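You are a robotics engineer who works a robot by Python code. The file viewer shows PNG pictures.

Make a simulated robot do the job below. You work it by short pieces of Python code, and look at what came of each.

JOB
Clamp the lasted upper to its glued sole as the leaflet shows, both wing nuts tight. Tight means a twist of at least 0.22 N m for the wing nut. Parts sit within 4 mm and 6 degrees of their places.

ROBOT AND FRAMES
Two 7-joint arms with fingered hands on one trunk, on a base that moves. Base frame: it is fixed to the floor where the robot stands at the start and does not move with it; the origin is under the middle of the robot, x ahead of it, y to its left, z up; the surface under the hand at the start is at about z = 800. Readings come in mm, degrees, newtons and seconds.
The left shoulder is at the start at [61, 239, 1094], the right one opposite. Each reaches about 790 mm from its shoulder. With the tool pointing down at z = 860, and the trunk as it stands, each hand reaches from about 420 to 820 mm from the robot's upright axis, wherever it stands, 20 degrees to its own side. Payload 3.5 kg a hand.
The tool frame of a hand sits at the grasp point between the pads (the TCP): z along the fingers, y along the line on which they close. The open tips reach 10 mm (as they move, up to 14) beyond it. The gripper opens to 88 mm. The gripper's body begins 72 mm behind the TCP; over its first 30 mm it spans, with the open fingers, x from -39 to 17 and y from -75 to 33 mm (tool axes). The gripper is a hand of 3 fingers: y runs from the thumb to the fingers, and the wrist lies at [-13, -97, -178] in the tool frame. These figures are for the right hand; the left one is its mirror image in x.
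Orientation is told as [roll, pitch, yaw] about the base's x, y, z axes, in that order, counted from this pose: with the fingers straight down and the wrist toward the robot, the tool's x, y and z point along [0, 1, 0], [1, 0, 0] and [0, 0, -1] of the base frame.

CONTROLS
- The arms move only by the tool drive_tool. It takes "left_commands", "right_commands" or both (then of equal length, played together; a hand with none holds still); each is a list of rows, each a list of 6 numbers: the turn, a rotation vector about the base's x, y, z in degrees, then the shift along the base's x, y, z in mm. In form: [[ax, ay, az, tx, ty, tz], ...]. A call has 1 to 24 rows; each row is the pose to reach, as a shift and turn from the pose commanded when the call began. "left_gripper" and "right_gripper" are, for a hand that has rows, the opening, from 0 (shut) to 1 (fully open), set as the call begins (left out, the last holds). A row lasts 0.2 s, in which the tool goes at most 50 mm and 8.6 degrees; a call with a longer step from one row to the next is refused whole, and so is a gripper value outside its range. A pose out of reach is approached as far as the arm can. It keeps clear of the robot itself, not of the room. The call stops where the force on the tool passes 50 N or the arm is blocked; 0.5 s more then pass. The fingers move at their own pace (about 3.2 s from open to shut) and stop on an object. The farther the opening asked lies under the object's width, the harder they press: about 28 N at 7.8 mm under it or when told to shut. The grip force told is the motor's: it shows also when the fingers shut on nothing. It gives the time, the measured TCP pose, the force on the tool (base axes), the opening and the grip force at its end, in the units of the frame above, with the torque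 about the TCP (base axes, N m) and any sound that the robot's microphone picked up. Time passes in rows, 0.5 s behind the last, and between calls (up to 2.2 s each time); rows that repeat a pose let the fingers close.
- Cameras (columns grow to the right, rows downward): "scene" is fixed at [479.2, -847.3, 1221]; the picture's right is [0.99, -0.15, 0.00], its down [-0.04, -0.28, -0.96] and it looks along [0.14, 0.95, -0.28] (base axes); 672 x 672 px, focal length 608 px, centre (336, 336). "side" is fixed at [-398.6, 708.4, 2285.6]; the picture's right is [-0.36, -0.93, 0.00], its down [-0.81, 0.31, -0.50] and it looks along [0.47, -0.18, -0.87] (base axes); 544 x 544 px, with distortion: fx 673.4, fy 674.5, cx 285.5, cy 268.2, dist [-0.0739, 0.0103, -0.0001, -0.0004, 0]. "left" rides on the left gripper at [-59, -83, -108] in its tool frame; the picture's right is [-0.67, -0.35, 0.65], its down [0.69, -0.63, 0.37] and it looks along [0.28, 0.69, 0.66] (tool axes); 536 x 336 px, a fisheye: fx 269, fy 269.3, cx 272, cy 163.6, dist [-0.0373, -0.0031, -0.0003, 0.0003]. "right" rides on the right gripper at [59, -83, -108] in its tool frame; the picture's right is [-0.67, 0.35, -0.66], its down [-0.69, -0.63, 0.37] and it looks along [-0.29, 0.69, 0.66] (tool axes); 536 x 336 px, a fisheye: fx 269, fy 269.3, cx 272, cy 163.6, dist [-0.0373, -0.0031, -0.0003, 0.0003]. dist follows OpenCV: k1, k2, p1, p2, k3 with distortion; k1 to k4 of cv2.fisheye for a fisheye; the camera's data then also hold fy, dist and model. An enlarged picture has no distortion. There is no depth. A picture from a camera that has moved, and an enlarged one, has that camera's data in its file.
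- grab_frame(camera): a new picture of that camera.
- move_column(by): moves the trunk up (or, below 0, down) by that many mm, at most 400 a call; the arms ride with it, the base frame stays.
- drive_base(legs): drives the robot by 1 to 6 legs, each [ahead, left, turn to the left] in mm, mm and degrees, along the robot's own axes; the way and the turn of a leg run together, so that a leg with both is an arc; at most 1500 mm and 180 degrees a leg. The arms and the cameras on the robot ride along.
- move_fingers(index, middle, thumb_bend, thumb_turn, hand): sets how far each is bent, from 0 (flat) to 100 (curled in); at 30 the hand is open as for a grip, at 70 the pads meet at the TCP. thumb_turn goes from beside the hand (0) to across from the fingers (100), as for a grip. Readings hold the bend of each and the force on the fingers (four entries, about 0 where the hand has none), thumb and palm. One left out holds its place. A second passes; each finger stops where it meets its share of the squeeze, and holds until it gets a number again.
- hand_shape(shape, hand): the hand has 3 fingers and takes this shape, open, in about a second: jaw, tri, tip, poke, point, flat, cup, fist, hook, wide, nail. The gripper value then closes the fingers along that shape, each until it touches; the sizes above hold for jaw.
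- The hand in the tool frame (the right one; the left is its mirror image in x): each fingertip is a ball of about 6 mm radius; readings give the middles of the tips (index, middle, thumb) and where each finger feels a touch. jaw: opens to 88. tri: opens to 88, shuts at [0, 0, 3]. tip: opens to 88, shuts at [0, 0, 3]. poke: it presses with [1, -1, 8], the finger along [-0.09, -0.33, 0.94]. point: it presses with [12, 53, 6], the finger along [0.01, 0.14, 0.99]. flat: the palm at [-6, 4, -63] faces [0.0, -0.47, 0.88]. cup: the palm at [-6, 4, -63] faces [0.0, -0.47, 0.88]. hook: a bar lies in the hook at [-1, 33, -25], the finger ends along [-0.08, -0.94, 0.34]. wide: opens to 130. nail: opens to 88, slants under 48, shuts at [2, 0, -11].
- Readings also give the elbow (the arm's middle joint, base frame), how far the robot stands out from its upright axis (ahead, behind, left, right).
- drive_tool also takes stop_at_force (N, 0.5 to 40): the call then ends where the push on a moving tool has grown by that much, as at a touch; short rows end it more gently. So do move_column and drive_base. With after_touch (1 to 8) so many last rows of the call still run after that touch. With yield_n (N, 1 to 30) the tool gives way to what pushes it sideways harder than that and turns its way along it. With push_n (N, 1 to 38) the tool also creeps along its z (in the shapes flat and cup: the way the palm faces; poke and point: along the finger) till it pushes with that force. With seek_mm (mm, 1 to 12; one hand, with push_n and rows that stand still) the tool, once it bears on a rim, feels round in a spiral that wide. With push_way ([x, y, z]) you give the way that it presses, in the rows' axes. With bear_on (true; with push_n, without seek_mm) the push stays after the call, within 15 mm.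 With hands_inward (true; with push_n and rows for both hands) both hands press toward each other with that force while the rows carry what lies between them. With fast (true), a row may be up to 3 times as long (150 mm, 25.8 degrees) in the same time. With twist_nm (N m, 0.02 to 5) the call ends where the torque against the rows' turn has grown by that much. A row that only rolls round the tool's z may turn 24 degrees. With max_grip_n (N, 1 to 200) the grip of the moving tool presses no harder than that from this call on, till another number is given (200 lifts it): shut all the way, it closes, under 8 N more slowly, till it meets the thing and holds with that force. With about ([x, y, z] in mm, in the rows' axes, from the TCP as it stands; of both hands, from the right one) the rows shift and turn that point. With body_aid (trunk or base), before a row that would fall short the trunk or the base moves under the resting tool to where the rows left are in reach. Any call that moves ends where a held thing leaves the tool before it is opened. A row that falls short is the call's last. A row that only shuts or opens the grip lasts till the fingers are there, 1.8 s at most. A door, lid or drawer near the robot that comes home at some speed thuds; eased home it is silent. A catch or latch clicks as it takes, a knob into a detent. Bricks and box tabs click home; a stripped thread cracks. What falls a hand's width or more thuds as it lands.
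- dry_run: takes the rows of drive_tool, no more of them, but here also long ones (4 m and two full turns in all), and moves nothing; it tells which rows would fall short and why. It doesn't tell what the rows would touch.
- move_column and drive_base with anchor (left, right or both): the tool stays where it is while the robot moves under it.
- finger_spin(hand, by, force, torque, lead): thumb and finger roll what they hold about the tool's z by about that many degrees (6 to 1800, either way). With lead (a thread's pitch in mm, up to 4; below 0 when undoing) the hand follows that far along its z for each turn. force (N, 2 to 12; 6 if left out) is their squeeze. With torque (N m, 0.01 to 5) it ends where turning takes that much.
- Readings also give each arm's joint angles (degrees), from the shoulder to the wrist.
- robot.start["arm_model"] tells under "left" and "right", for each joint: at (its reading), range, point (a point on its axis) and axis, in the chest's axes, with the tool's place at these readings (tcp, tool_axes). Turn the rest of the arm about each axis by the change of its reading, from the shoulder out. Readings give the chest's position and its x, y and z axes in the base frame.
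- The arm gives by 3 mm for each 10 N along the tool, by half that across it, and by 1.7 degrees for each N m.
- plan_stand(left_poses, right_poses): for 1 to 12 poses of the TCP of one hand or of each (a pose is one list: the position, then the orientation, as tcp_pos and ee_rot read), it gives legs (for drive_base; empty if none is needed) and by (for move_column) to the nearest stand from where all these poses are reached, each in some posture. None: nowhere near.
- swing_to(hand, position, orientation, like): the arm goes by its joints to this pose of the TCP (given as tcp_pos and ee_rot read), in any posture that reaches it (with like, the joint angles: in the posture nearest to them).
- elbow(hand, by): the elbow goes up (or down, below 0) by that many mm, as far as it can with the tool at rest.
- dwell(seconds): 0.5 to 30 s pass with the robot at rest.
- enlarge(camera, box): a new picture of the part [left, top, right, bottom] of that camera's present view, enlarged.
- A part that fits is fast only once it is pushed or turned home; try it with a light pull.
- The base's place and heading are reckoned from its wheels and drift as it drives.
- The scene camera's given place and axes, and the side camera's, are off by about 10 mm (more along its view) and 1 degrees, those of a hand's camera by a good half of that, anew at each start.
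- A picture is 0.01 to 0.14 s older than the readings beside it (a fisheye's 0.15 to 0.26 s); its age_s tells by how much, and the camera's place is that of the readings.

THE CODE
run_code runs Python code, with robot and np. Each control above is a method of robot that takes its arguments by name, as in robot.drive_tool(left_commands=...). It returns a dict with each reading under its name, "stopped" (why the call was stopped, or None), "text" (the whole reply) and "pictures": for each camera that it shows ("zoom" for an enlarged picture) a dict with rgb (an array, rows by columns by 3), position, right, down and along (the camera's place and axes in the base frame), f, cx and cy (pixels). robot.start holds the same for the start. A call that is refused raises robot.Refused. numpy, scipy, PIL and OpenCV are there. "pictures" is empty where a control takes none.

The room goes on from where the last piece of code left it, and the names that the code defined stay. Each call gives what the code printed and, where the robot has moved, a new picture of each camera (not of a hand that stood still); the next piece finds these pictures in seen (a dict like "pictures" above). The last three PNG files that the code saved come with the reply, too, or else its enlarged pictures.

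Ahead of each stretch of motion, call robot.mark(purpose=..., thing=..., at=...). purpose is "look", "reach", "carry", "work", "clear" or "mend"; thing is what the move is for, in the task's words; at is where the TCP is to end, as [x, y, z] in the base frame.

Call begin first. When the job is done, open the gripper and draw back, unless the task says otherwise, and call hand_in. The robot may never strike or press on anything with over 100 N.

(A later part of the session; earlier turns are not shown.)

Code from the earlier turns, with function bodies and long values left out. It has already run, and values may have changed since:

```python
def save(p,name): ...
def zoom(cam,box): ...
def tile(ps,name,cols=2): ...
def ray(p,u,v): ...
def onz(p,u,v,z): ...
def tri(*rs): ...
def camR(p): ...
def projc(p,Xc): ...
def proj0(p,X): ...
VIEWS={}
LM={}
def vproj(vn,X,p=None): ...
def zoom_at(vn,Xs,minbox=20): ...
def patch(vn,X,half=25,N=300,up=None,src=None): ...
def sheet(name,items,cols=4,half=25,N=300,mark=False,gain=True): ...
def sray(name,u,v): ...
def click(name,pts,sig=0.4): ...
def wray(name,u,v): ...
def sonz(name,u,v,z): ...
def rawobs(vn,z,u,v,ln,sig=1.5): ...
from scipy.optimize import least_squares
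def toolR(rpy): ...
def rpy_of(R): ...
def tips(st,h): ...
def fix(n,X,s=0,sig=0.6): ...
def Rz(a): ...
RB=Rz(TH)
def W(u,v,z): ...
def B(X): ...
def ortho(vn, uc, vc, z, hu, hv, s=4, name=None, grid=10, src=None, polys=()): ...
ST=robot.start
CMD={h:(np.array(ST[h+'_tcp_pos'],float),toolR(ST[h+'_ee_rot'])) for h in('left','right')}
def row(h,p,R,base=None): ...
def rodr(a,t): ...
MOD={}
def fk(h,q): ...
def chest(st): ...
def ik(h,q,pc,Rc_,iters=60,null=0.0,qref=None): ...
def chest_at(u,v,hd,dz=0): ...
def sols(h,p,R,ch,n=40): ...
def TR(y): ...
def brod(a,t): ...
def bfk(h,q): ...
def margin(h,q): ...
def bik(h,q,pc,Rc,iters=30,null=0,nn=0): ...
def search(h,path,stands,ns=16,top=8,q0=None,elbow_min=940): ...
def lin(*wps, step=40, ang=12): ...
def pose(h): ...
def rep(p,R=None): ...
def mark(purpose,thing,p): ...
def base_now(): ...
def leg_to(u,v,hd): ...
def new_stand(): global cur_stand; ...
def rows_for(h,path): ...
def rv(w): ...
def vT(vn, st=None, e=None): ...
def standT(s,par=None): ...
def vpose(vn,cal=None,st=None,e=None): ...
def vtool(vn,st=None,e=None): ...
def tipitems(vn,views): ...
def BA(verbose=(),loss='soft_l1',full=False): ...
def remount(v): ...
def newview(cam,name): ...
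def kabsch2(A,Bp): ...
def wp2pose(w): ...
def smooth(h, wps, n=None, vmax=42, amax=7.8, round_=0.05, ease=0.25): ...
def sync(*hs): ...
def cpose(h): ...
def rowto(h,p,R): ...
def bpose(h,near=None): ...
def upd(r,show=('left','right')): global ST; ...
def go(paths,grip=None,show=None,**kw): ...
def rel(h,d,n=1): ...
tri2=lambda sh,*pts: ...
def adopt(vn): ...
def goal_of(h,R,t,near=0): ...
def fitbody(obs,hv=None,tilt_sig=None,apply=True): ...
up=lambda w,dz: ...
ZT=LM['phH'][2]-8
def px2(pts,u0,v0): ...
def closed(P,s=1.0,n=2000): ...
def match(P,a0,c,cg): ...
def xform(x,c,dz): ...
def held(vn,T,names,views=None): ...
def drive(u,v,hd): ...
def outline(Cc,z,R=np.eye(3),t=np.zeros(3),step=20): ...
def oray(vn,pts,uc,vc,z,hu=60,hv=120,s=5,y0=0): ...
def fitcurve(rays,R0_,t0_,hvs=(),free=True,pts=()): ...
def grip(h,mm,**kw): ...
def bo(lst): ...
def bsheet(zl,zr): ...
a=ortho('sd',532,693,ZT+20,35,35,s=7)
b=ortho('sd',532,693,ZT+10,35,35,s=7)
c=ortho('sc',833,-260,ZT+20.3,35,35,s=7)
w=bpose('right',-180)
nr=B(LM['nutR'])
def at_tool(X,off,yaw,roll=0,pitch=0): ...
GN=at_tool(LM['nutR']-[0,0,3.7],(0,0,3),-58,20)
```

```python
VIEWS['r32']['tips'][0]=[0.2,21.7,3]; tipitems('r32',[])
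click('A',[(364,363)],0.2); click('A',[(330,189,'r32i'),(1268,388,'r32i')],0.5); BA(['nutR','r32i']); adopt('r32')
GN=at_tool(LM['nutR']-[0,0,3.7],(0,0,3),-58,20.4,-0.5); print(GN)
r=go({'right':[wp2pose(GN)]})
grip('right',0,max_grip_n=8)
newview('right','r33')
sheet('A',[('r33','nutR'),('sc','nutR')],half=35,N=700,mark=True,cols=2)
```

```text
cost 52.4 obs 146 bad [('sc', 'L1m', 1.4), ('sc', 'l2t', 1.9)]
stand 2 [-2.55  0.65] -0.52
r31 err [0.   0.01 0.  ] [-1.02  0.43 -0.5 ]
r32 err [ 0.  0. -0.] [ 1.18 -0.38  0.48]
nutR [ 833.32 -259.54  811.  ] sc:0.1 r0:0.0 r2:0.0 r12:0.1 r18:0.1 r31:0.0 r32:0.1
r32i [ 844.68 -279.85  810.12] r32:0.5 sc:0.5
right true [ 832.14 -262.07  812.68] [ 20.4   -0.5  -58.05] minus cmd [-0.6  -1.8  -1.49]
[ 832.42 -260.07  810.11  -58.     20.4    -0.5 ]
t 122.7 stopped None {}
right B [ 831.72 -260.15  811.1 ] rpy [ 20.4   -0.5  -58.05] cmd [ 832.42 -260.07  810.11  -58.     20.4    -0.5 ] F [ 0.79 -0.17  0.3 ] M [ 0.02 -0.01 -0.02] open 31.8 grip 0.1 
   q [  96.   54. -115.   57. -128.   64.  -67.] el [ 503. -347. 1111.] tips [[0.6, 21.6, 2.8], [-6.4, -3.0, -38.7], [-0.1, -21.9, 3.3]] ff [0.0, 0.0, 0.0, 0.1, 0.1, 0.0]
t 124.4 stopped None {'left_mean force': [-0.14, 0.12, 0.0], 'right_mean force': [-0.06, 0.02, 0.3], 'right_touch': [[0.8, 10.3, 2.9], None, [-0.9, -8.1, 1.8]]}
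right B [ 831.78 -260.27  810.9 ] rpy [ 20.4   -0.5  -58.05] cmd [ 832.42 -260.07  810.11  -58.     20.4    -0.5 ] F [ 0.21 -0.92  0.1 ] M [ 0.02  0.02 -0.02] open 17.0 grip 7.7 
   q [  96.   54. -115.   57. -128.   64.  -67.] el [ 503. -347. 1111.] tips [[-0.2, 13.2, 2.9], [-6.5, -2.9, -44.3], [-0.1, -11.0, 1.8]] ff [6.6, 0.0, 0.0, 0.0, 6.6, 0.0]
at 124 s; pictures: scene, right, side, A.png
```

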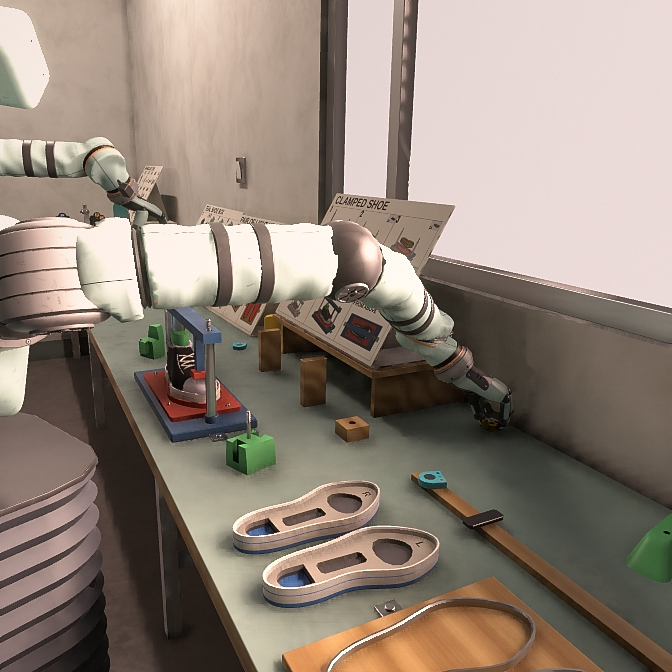

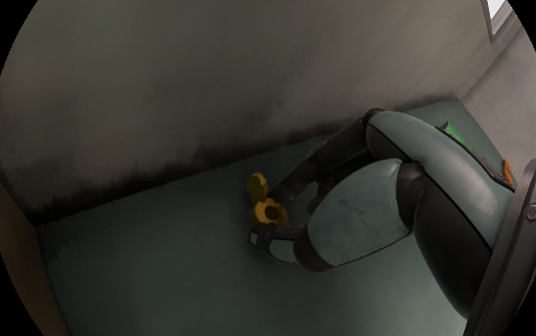

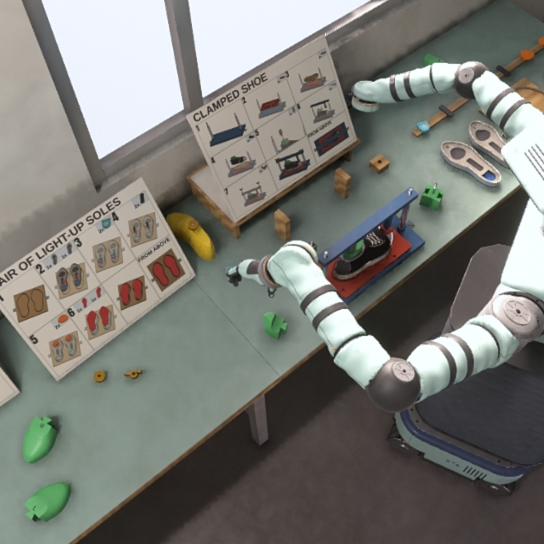

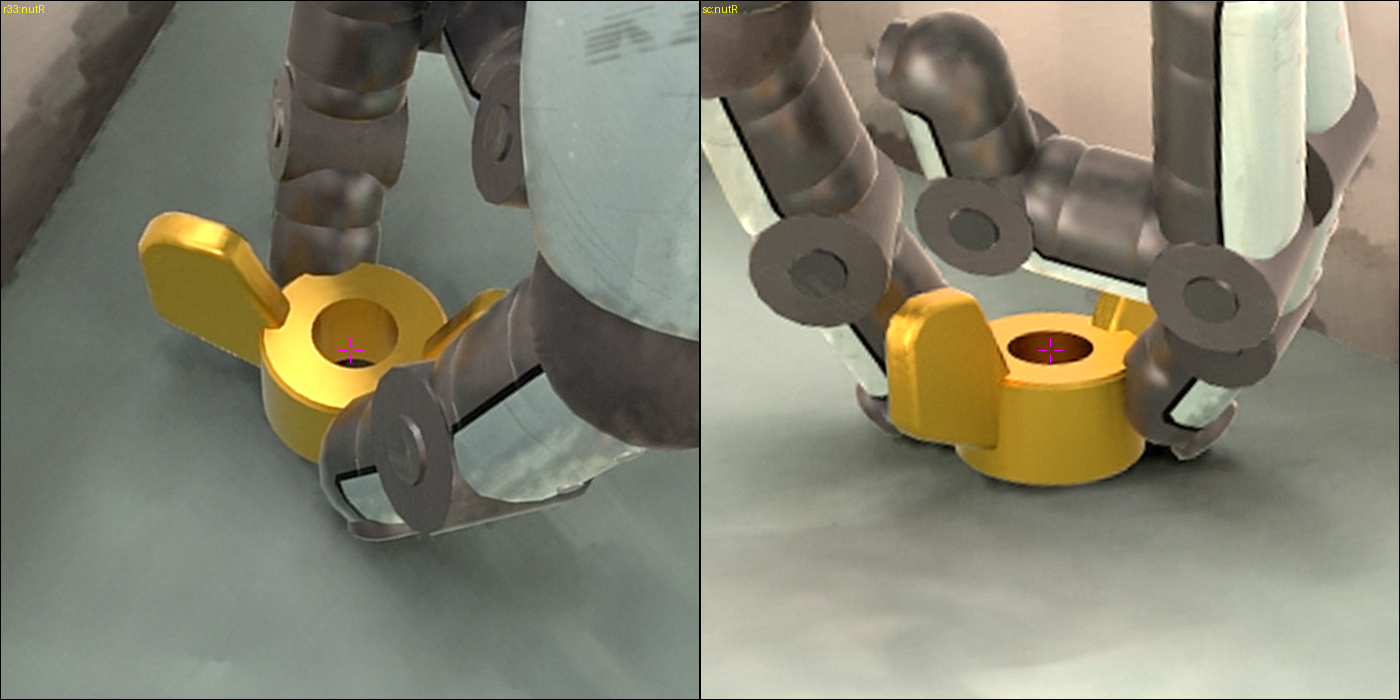

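```python
p,R=cpose('right'); NT=R.T@(LM['nutR']-p); print('nut top in tool',NT)
mark('carry','first wing nut',LM['postR']+[0,0,6])
w=bpose('right')
r=go({'right':[wp2pose(w+np.r_[du,0,z,0,0,0]) for du,z in((0,4),(-2,14),(-8,28),(-16,40))]})
w=bpose('right')
for y0 in(20,0,-20,-40):
    hv=at_tool(LM['postR']+[0,0,20],NT,y0,20.4,-0.5)
    pa=smooth('right',[(740,-280,930,-55,20.4,-0.5),(520,-160,1030,y0,20.4,-0.5),up(hv,15),hv],n=10)+[wp2pose(at_tool(LM['postR']+[0,0,6],NT,y,20.4,-0.5)) for y in np.arange(y0,y0-270,-20)]
    print(y0,robot.dry_run(right_commands=rows_for('right',pa))['text'].split('\n')[0])
newview('right','r34'); p,R=vtool('r34')
sheet('A',[('r34','n',p+R@NT),('sc','n',p+R@NT)],half=30,N=480,mark=True,cols=2)
```

```text
nut top in tool [ 1.29  0.03 -0.47]
t 125.7 stopped None {'right_touch': [[1.4, 10.1, 3.0], None, [-1.0, -7.5, 2.4]]}
right B [ 816.53 -260.46  850.6 ] rpy [ 20.4   -0.5  -58.05] cmd [ 816.42 -260.07  850.11  -58.     20.4    -0.5 ] F [-0.25 -0.12 -0.6 ] M [-0.03  0.01  0.03] open 17.1 grip 7.9 
   q [ 102.   60. -116.   68. -130.   68.  -66.] el [ 492. -365. 1146.] tips [[-0.2, 13.2, 2.9], [-6.7, -1.4, -49.0], [-0.1, -11.0, 1.8]] ff [6.6, 0.0, 0.0, 0.1, 6.5, 0.0]
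20 right hand would fall short: row 9, 10, 11, 12, 13, 14, 15, 16, 17, 18, 19, 20, 21, 22, 23, 24 (row 9: joint 1, 3, 4 at its end (1 is at the shoulder); short by 24.0 mm and 0.0 degrees; another posture of the arm reaches the last pose; with body_aid the robot looks for a place from which the rows are in reach)
0 right hand would fall short: row 8, 9, 10, 11, 12 (row 8: joint 1, 3, 4 at its end (1 is at the shoulder); short by 12.0 mm and 0.0 degrees; another posture of the arm reaches the last pose; with body_aid the robot looks for a place from which the rows are in reach)
-20 every row is in reach
-40 every row is in reach
at 126 s; pictures: scene, right, side, A.png
```

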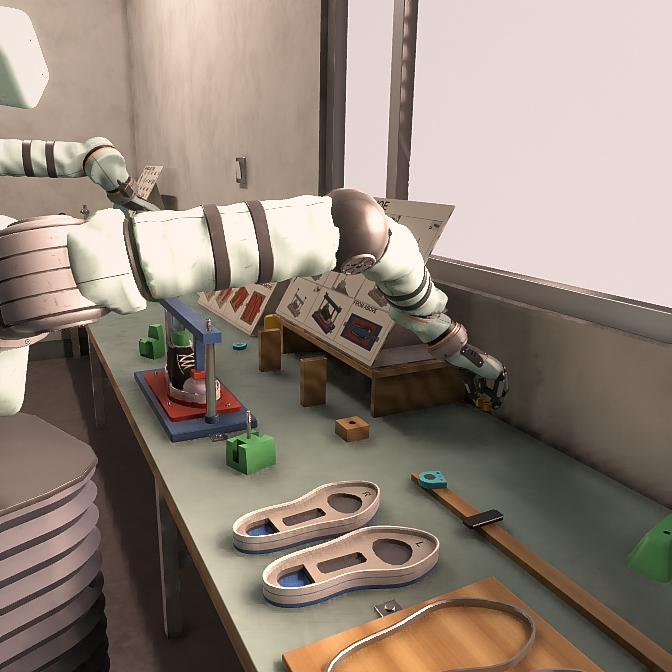

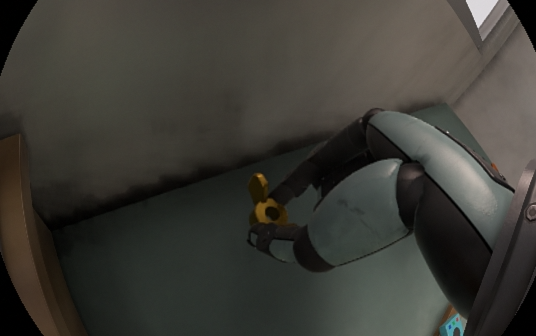

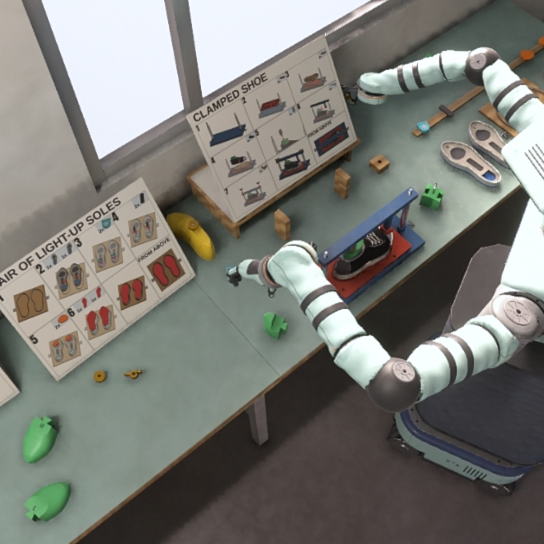

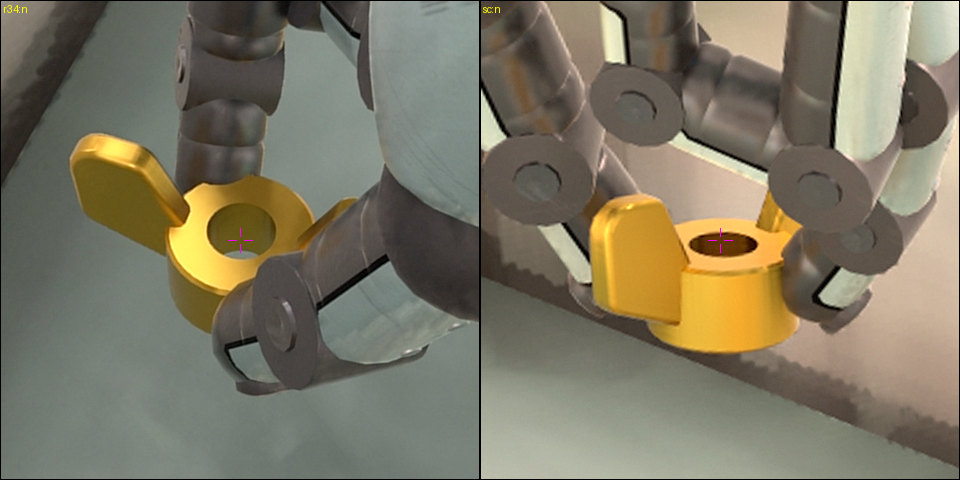

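```python
hv=at_tool(LM['postR']+[0,0,18],NT,-30,20.4,-0.5)
r=go({'right':smooth('right',[(740,-275,930,-55,20.4,-0.5),(520,-140,1025,-35,20.4,-0.5),up(hv,18),hv],n=15,round_=0.04)})
newview('right','r35'); p,R=vtool('r35')
sheet('A',[(v,'n',LM['postR']+[0,0,14]) for v in('r35','sc','sd')],half=25,N=500,mark=False,cols=3)
```

```text
t 129.7 stopped None {'right_touch': [[0.8, 10.1, 2.2], None, [-0.8, -7.8, 2.0]]}
right B [ 416.74  -70.77 1003.1 ] rpy [ 20.2   -0.3  -29.85] cmd [ 417.4   -70.98 1002.34  -30.     20.4    -0.5 ] F [-0.85  0.29  0.8 ] M [0.   0.   0.01] open 17.1 grip 7.9 
   q [ 140.   52. -101.  141. -128.  108.  -41.] el [ 429. -296. 1312.] tips [[-0.2, 13.2, 2.9], [-6.7, -1.4, -49.0], [-0.1, -11.0, 1.8]] ff [6.6, 0.1, 0.0, 0.0, 6.6, 0.1]
at 130 s; pictures: scene, right, side, A.png
```

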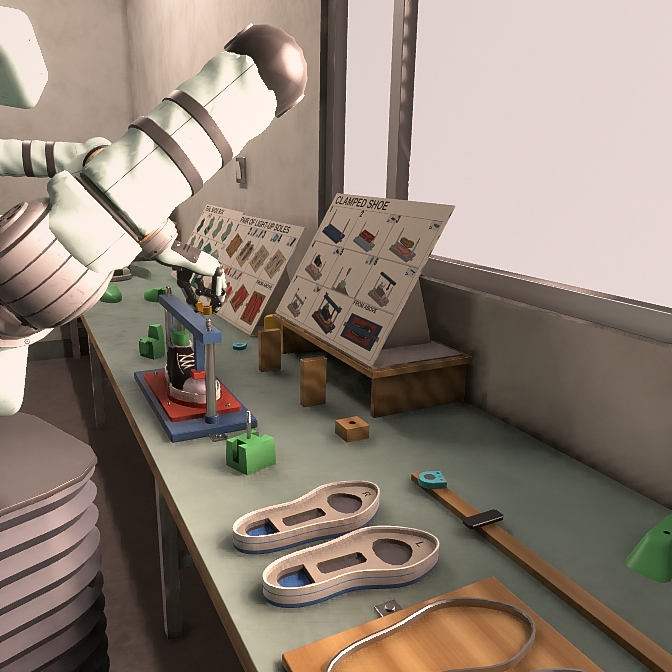

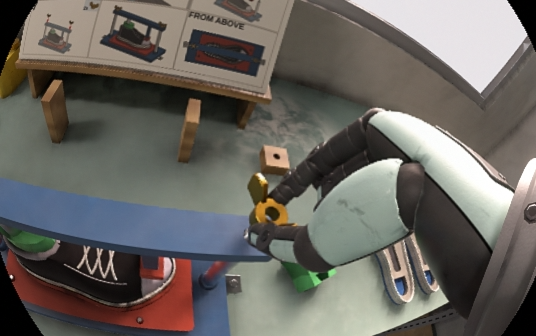

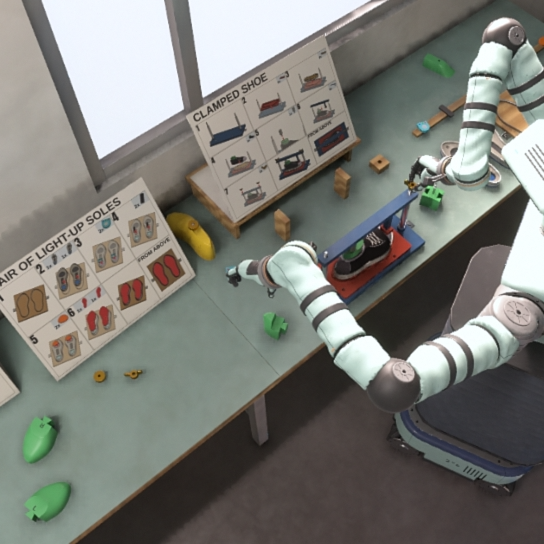

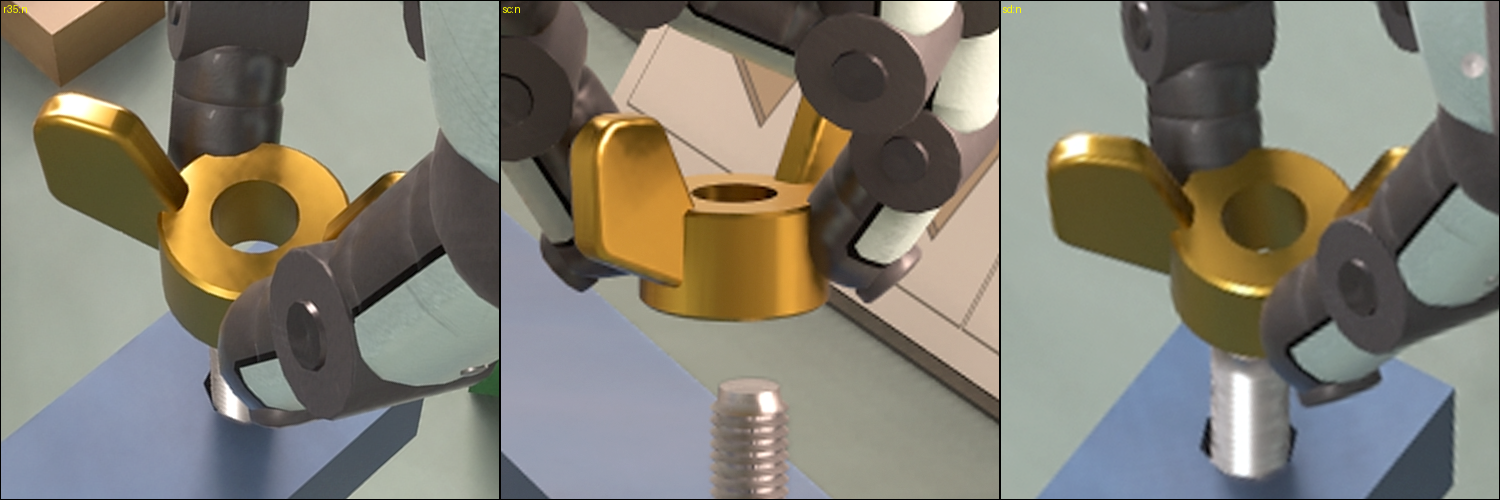

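```python
CIR={'h':(0,4.3),'t':(-0.3,9.45),'b':(-10.2,9.45)}
def fitnut(sh,pts,X0,hvs=()):
    rs=[(k,wray(sh,x,y),sray(sh,x,y)[0]['view']) for k in pts for x,y in pts[k]]
    def f(x,split=False):
        a=np.array([x[3],x[4],1.]); a/=np.linalg.norm(a); out=[]
        for k,(o,d),v in rs:
            if v in hvs: i=5+3*hvs.index(v); o=o+x[i:i+3]
            c=x[:3]+a*CIR[k][0]; q=o+d*((c-o)@a)/(d@a)-c; n=q/np.linalg.norm(q)
            out.append((np.linalg.norm(q)-CIR[k][1])/np.sqrt(1+(d@n/(d@a))**2))
        return np.array(out) if split else np.r_[np.array(out)/0.12,x[5:]/1.5]
    s=least_squares(f,np.r_[X0,0,0,np.zeros(3*len(hvs))],x_scale=np.r_[1,1,1,.05,.05,np.ones(3*len(hvs))]); x=s.x
    a=np.array([x[3],x[4],1.]); a/=np.linalg.norm(a)
    print('rms',f(x,True).std().round(2),'top',B(x[:3]),'lean deg (u,v)',np.degrees(B(a)[:2]),'view shift',B(x[5:].reshape(-1,3)))
    for i,v in enumerate(hvs): VIEWS[v]['e'][3:]+=x[5+3*i:8+3*i]
    return x[:3],a
X0=tri2('A',(734,193),(1264,216))[0]
Xn,an=fitnut('A',{'h':[(691,193),(777,193),(734,184),(734,202),(1221,216),(1307,217),(1264,182),(1264,251),(210,216),(299,216),(255,180),(255,253)],'t':[(734,214),(1171,222),(1275,148),(157,225),(265,142),(349,205)],'b':[(640,301),(829,299),(734,320),(1171,288),(1250,357),(162,288),(215,348)]},X0,['r35'])
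adopt('r35'); p,R=cpose('right'); NT=R.T@(Xn-p); NA=R.T@an; print(NT,NA,B(LM['postR']))
def rp_for(NA):
    s=least_squares(lambda x:(toolR([x[0],x[1],0])@NA)[:2],[0,0]); return s.x
ro,pi=rp_for(NA); print(ro,pi)
```

```text
rms 0.17 top [ 416.32  -70.31 1005.11] lean deg (u,v) [0.2  0.14] view shift [[-1.14 -0.15 -0.31]]
right true [ 415.6   -70.91 1002.79] [ 20.2   -0.3  -29.85] minus cmd [-1.8   0.07  0.45]
[ 1.62  0.34 -1.87] [ 0.35  0.01 -0.94] [417.94 -70.08 985.23]
20.424179513642834 -0.4057204797788258
at 130 s; pictures: none, as the robot has not moved
```

```python
def nutpose(post,h,yaw): return at_tool(LM[post]+[0,0,h],NT,yaw,ro,pi)
r=go({'right':[wp2pose(nutpose('postR',h,-30)) for h in(15,12,10,8.5,7,5.5,4,2.5)]},stop_at_force=2.5)
newview('right','r36')
sheet('A',[(v,'n',LM['postR']+[0,0,4]) for v in('r36','sc','sd')],half=25,N=500,mark=True,cols=3)
```

```text
t 131.8 stopped stopped in row 8 (right hand): the force on the tool changed by as much as was asked; the commanded pose now lies on the row's line, as far along as the tool got {'right_touch': [[0.8, 10.1, 2.4], None, [0.4, -7.5, 2.3]], 'stopped in row 8 (right hand)': "the force on the tool changed by as much as was asked; the commanded pose now lies on the row's line, as far along as the tool got"}
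right B [417.95 -70.04 987.4 ] rpy [ 20.2   -0.3  -29.85] cmd [417.95 -70.04 987.4  -29.85  20.2   -0.3 ] F [-0.03  0.22 -1.3 ] M [ 0.02 -0.01 -0.01] open 16.9 grip 8.1 
   q [ 138.   50. -102.  141. -131.  108.  -39.] el [ 433. -290. 1306.] tips [[-0.2, 13.2, 2.9], [-6.7, -1.4, -49.0], [-0.1, -11.0, 1.8]] ff [6.6, 0.0, 0.1, 0.0, 7.3, 0.0]
at 132 s; pictures: scene, right, side, A.png
```

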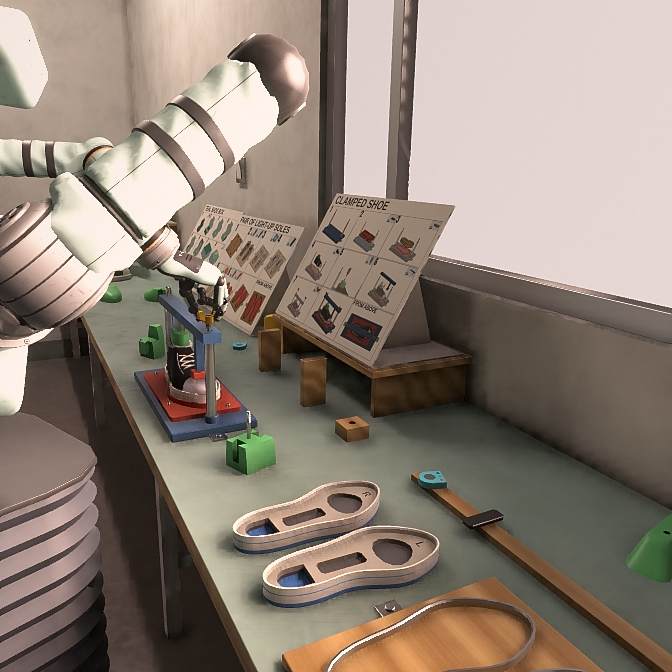

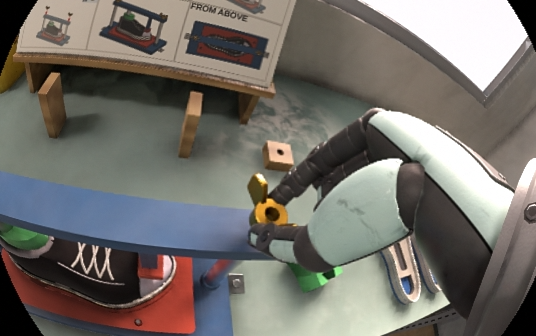

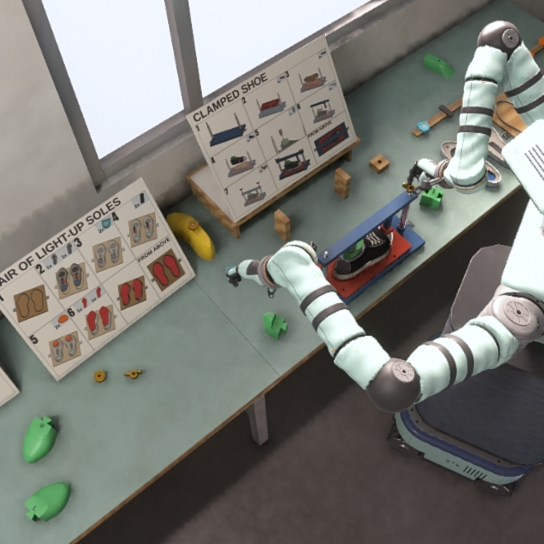

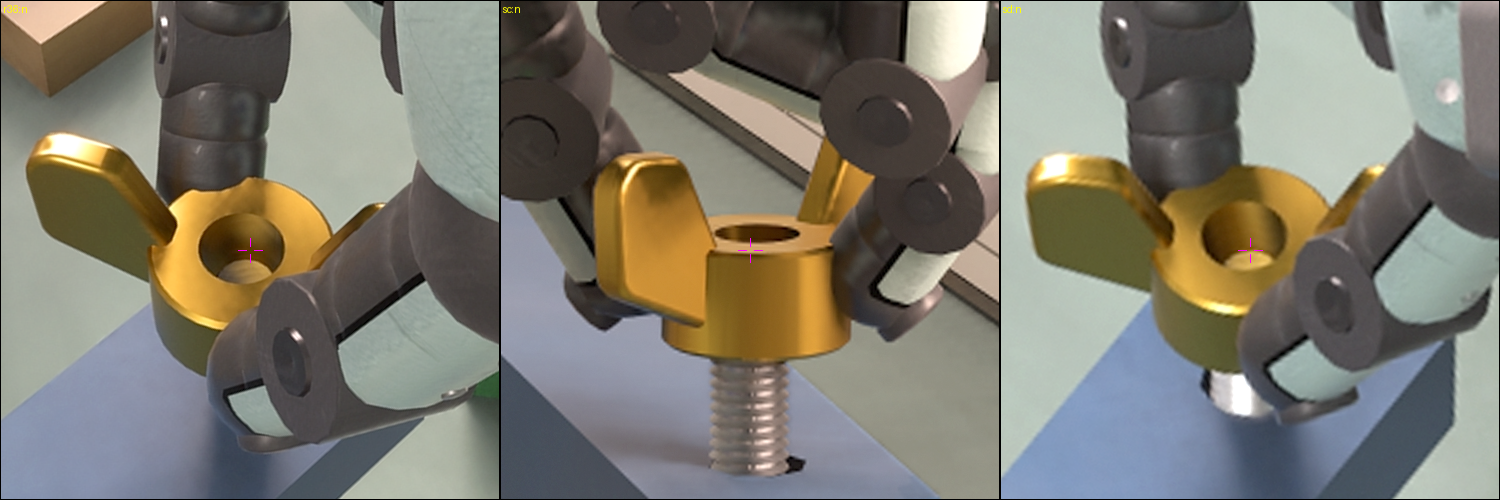

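```python
Xn,e=tri2('A',(757,233),(1244,235)); print(B(Xn-LM['postR']),e)
R=cpose('right')[1]; CMD['right']=rep(Xn-R@NT,R); h0=Xn[2]-LM['postR'][2]
mark('work','first wing nut',LM['postR']+[0,0,3])
ys=-30-np.cumsum([3,6]+[8.5]*21+[5])
r=go({'right':[wp2pose(nutpose('postR',h0-0.8+(y+30)/360*1.25,y)) for y in ys]},push_n=2.5,push_way=[0,0,-1])
print(r['text'].split('\n')[0])
newview('right','r37')
sheet('A',[(v,'n',LM['postR']+[0,0,4]) for v in('r37','sc','sd')],half=25,N=500,mark=True,cols=3)
```

```text
[ 0.74 -0.1   5.75] [0.04, 0.04]
t 137.0 stopped None {'right_touch': [[0.4, 10.0, 1.2], None, [0.1, -7.8, 2.0]]}
right B [418.88 -69.84 980.  ] rpy [ 20.5   -0.6  137.25] cmd [418.88 -69.84 980.   137.25  20.5   -0.6 ] F [ 0.84 -1.24  1.8 ] M [-0.04  0.01  0.03] open 16.8 grip 8.4 
   q [ 94.  60. -69. 102. -74.  98. 104.] el [ 494. -366. 1132.] tips [[0.4, 12.9, 1.7], [-6.7, -1.4, -49.0], [-0.1, -11.0, 1.8]] ff [6.9, 0.0, 0.1, 0.1, 7.3, 0.0]
time: 137.0
at 137 s; pictures: scene, right, side, A.png
```

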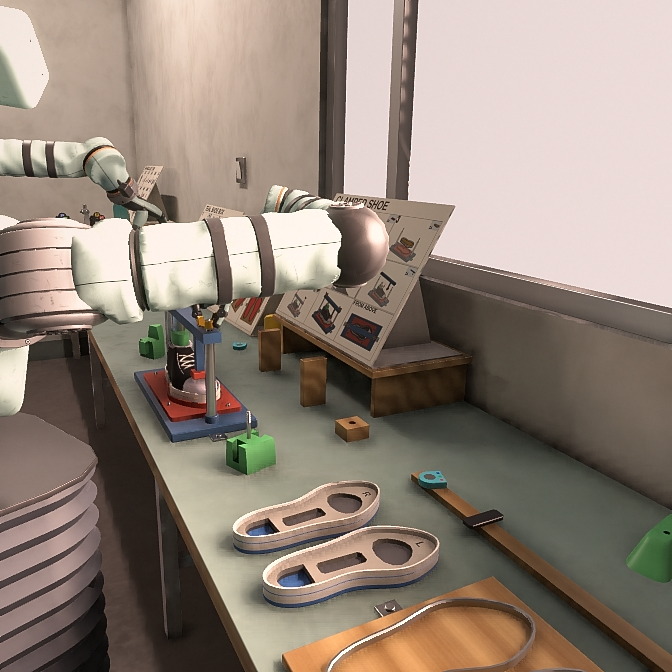

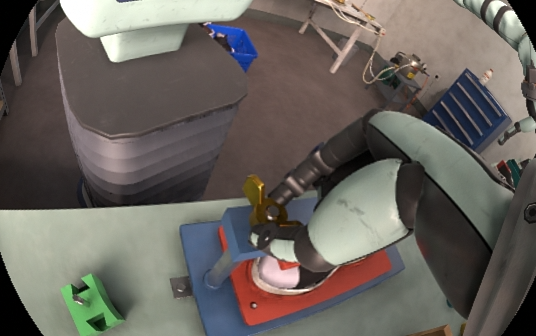

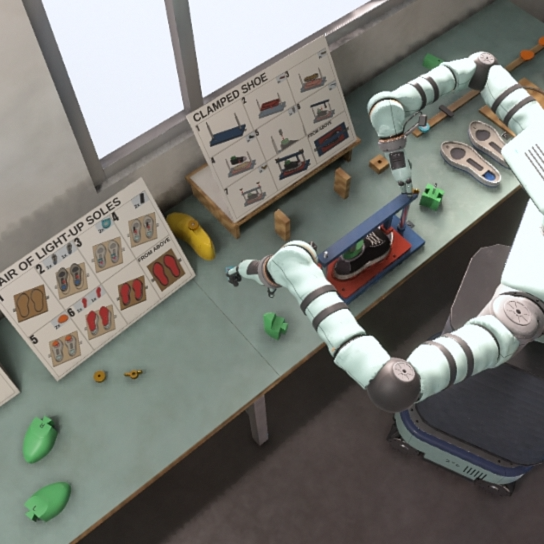

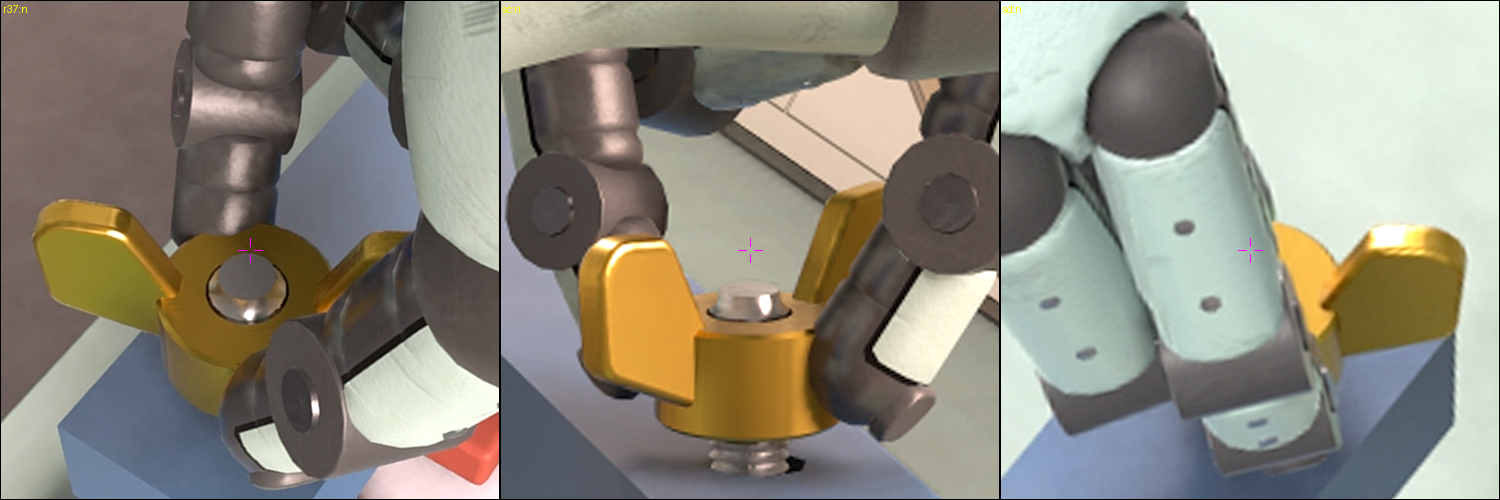

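```python
import inspect
a=robot.grab_frame(camera='scene')['pictures']['scene']; b=robot.grab_frame(camera='side')['pictures']['side']; c=robot.grab_frame(camera='right')['pictures']['right']
tile([a,b,c],'B.png',2)
print(ST['text'])
print(NT,ro,pi)
```

```text
time: 137.0
left_tcp_pos: [271.5, 521.9, 1035.8]
left_ee_rot: [0.4, -0.2, 44.2]
left_ft_force: [0.9, 0.6, 0.3]
left_moment: [-0.01, 0.01, -0.02]
left_opening: 67.7
left_grip_force: 0.1
left_shape: jaw
left_bend: [40.0, 40.0, 40.0, 99.0]
left_finger forces: [0.0, 0.0, 0.0, 0.1, 0.0, 0.0]
left_fingertips: [[-5.5, 39.2, 3.5], [8.8, 39.1, 3.2], [-0.1, -39.9, 3.2]]
left_joint angles: [112.3, 86.4, -90.9, 98.5, -114.3, 70.2, -157.7]
left_elbow: [-86.0, 390.4, 1209.3]
right_tcp_pos: [419.4, 73.9, 980.0]
right_ee_rot: [20.5, -0.6, 156.9]
right_ft_force: [1.2, -0.9, 1.8]
right_moment: [-0.04, 0.0, 0.03]
right_opening: 16.8
right_grip_force: 8.4
right_shape: tip
right_bend: [64.0, 100.0, 64.0, 100.0]
right_finger forces: [6.9, 0.0, 0.1, 0.1, 7.3, 0.0]
right_fingertips: [[0.4, 12.9, 1.7], [-6.7, -1.4, -49.0], [-0.1, -11.0, 1.8]]
right_touch: [[0.4, 10.0, 1.2], -, [0.1, -7.8, 2.0]]
right_joint angles: [93.7, 59.5, -68.7, 101.9, -73.6, 98.1, 103.8]
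right_elbow: [586.4, -183.6, 1131.6]
right joints allow a turn about the tool's z of: [50.0, -290.0]
trunk travel left (down, up): [-175.0, 279.0]
robot x, y, heading: [61.2, -124.8, 43.2]
stands out: [657.0, 251.0, 551.0, 463.0]
chest position: [87.9, -100.1, 1094.7]
chest axes: [[0.713, 0.6696, -0.2081], [-0.6847, 0.7289, -0.0004], [0.1515, 0.1427, 0.9781]]
[ 1.62  0.34 -1.87] 20.424179513642834 -0.4057204797788258
at 137 s; pictures: B.png
```

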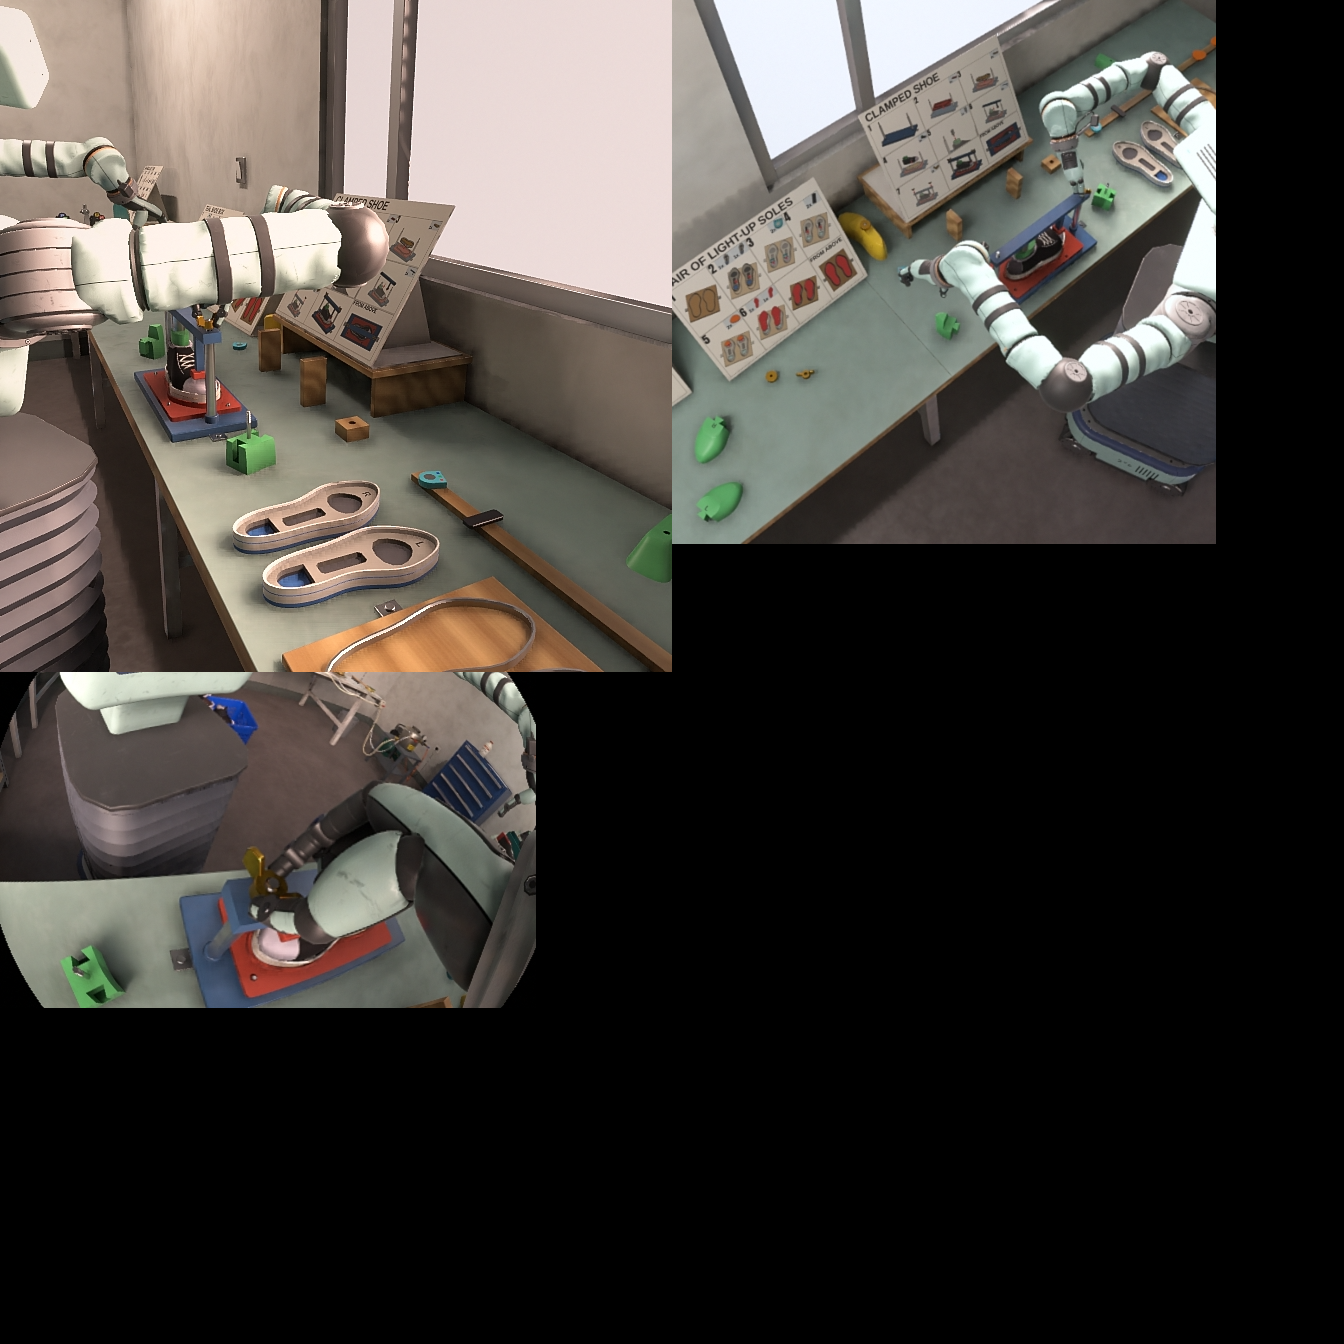

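```python
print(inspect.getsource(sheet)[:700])
print(CIR)
X=LM['postR']+[0,0,-5]
newview('right','r38')
sheet('A',[('sc','postR',X),('sd','postR',X),('r38','postR',X)],half=35,N=600,cols=2,mark=False)
print(bpose('right',-222), nutpose('postR',-2.7,-222.7))
```

```text
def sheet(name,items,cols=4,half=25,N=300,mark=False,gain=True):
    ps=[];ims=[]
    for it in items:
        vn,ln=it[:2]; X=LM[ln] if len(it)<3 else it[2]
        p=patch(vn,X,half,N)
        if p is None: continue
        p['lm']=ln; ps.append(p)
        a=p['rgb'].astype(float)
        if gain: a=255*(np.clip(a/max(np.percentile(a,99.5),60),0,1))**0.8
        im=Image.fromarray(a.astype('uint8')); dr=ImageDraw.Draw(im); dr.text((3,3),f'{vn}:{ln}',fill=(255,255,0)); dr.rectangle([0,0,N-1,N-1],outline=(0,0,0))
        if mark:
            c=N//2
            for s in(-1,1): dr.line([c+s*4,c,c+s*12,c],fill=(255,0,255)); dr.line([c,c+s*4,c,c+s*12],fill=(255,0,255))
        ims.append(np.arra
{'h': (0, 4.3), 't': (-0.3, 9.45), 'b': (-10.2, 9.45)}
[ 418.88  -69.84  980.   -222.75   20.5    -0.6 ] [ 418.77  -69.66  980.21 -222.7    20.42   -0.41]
at 137 s; pictures: A.png
```

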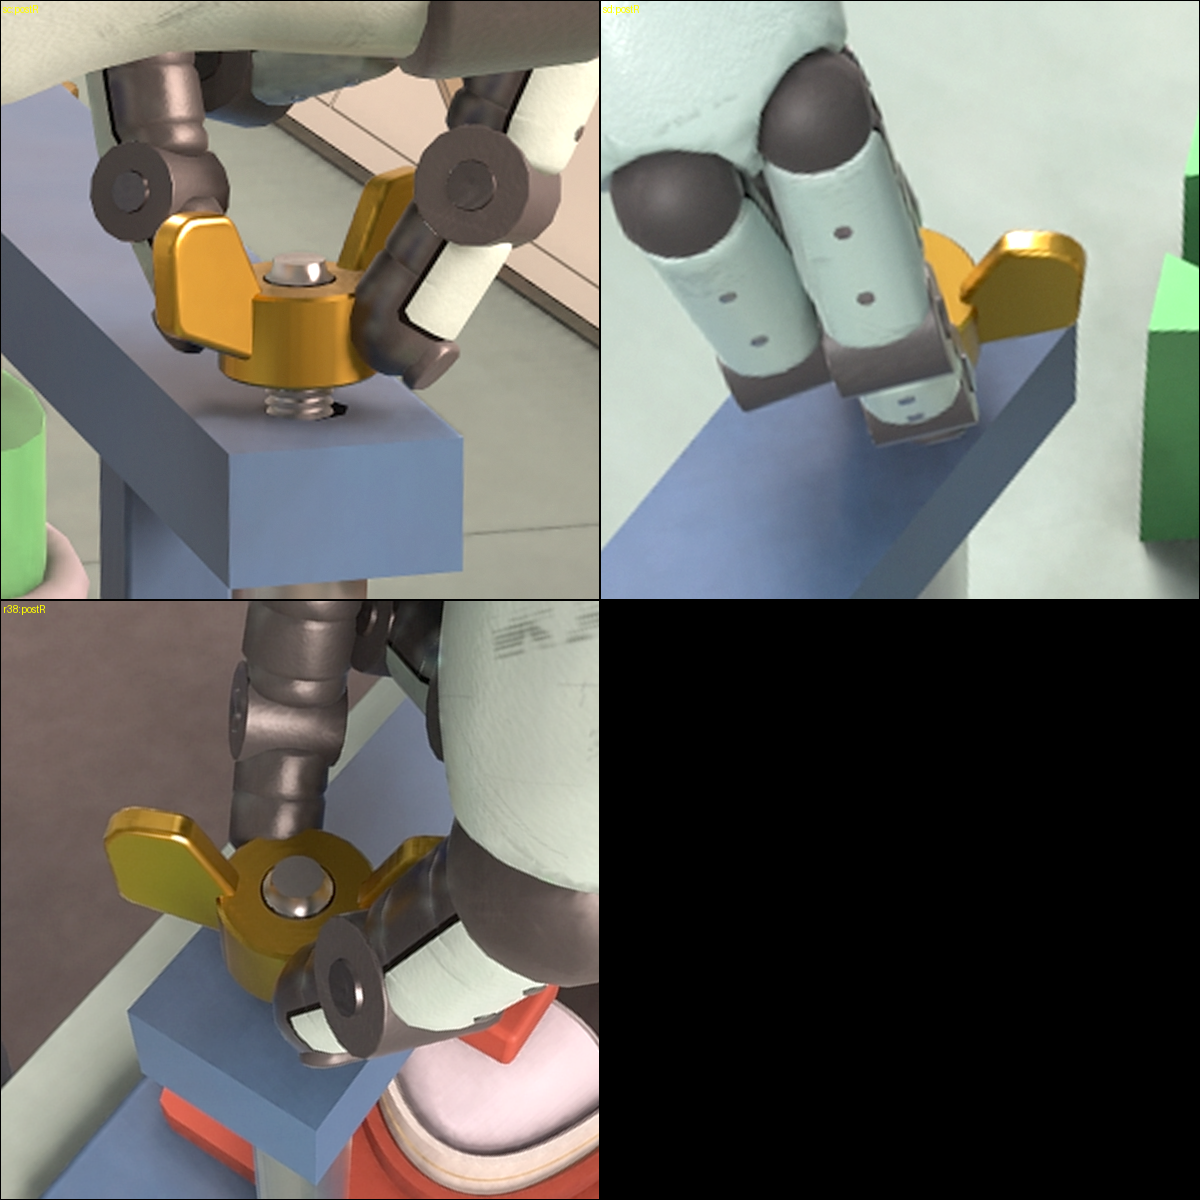

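```python
def easef(n,a=True,b=True):
    w=np.ones(n)
    for i,x in enumerate((0.4,0.75)):
        if a: w[i]=x
        if b: w[-1-i]=x
    return np.cumsum(w)/w.sum()
def circ(post,tip,a,z,yaw,roll,n,r=18.5,r0=None,rin=60,pitch=(0,0),ease=(True,True)):
    # the fingertip (tool offset tip) circles the stud from angle a[0] to a[1]
    c=B(LM[post]); out=[]
    L=lambda p,f:p[0]+(p[1]-p[0])*f
    for f in easef(n,*ease):
        an=L(a,f); rr=r
        if r0 is not None:
            g=min(abs(an-a[0])/rin,1); rr=r+(r0-r)*(1-g)**2
        X=W(c[0]+rr*np.cos(np.radians(an)),c[1]+rr*np.sin(np.radians(an)),L(z,f))
        out.append(wp2pose(at_tool(X,tip,L(yaw,f),L(roll,f),L(pitch,f))))
    return out
def tip_polar(h,post,i=0,cmd=True):
    p,R=cpose(h) if cmd else pose(h); X=B(p+R@np.array(ST[h+'_fingertips'][i])); d=X-B(LM[post])
    return np.hypot(*d[:2]),np.degrees(np.arctan2(d[1],d[0])),X[2]
print(tip_polar('right','postR',0),tip_polar('right','postR',2))
P=circ('postR',[0.4,29.5,3],(137,137-457),(987,985.3),(-222.7,-120),(20.5,0),20,r0=30)
d=robot.dry_run(right_commands=rows_for('right',P)); print(d['text'][:600])
print(MOD['right']['rng'])
o=search('right',[cpose('right')]+P,[tuple(base_now())],q0=np.array(ST['right_joint angles']),ns=4)
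for q,e in zip(o[0][2][::4],o[0][3][::4]): print(q.round(),e.round())
def nutpic(post,hv=None,half=30):
    X=LM[post]+[0,0,-8]
    sheet('A',[('sc',post,X),('sd',post,X)]+([(hv,post,X)] if hv else []),half=half,N=600,cols=2,mark=False)
def zat(sh,x,y,post,r):
    o,d=wray(sh,x,y); c=LM[post]; dh=d[:2]/np.linalg.norm(d[:2]); s=((c-o)[:2]@dh-r)/np.linalg.norm(d[:2]); return (o+d*s)[2]
print(zat('A',298,388,'postR',9.45),zat('A',298,420,'postR',4.7),zat('A',298,301,'postR',9.45))
```

```text
(np.float64(12.39715628100458), np.float64(137.9661759037842), np.float64(978.6829058742056)) (np.float64(11.503056821765474), np.float64(-41.362444693807895), np.float64(978.1638740611523))
every row is in reach
right fingertips at the last pose, as now bent (base frame): [[430.0, 106.0, 986.0], [426.0, 121.0, 1037.0], [435.0, 130.0, 986.0]]
[[ -66.  170.]
 [ -23.  147.]
 [-147.  147.]
 [   2.  144.]
 [-164.  164.]
 [-164.  164.]
 [-172.  172.]]
(np.float64(14.718184480165135), np.float64(-136.51551044937273), np.float64(23.550449437575338)) 29 [ 95.  59. -71. 101. -73.  97. 103.] [ 493. -365. 1135.] -> [ 124.   36. -100.   84.  -95.  135.  -21.] [ 457. -220. 1232.]
[ 95.  59. -71. 101. -73.  97. 103.] [ 493. -365. 1135.]
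[101.  53. -77.  88. -79. 114.  75.] [ 495. -326. 1154.]
[106.  52. -83.  88. -85. 125.  47.] [ 491. -315. 1173.]
[111.  48. -85.  93. -87. 128.  30.] [ 487. -288. 1189.]
[118.  38. -92.  86. -91. 133.   3.] [ 470. -234. 1210.]
[ 124.   36. -100.   84.  -95.  135.  -21.] [ 457. -220. 1232.]
972.1207152874322 966.9967265414684 982.516974118642
at 137 s; pictures: scene, side
```

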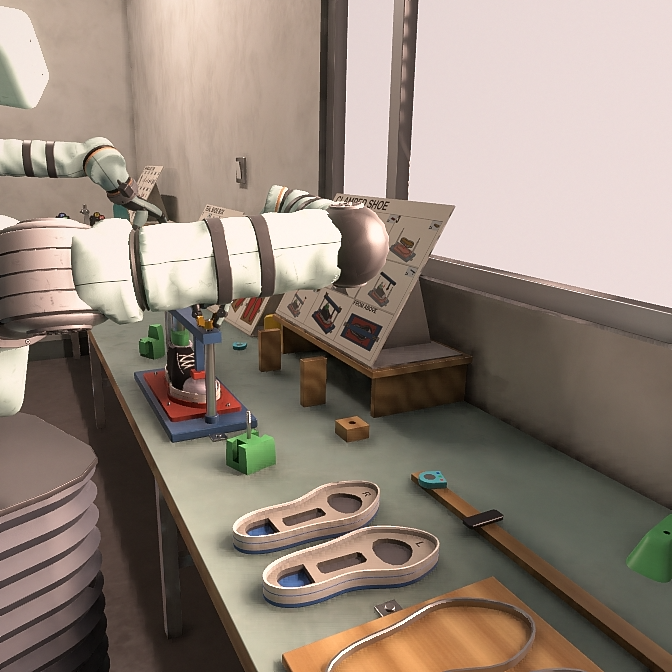

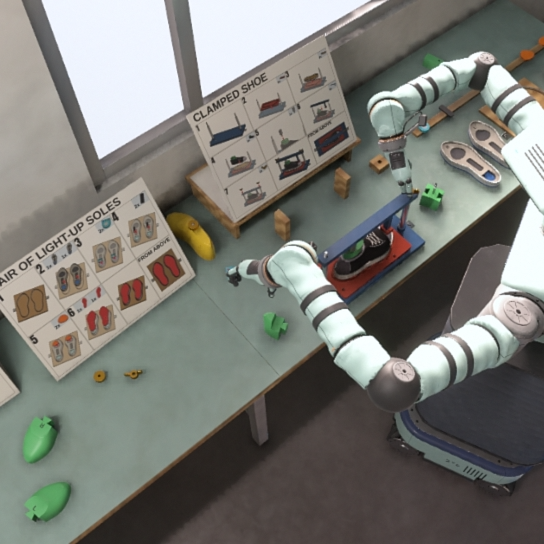

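```python
mark('work','right wing nut',LM['postR'])
r=grip('right',48,max_grip_n=200)
newview('right','r39'); nutpic('postR','r39',40)
print(tip_polar('right','postR',0),tip_polar('right','postR',2))
```

```text
t 138.6 stopped None {'left_mean force': [-0.2, -0.09, 0.08], 'right_mean force': [0.14, -0.35, 0.44]}
right B [419.61 -71.05 981.  ] rpy [ 20.5   -0.6  137.25] cmd [418.88 -69.84 980.   137.25  20.5   -0.6 ] F [ 0.53 -0.29 -0.5 ] M [-0.01 -0.01  0.  ] open 46.8 grip 0.1 
   q [ 94.  60. -69. 102. -74.  98. 104.] el [ 494. -366. 1132.] tips [[0.5, 29.9, 3.5], [-7.4, -4.3, -39.6], [-0.6, -31.0, 2.7]] ff [0.0, 0.0, 0.0, 0.0, 0.0, 0.0]
(np.float64(29.425674322319892), np.float64(138.96203970300544), np.float64(977.2100275264462)) (np.float64(31.490885854291683), np.float64(-41.96424427930548), np.float64(976.936385541418))
at 139 s; pictures: scene, right, side, A.png
```

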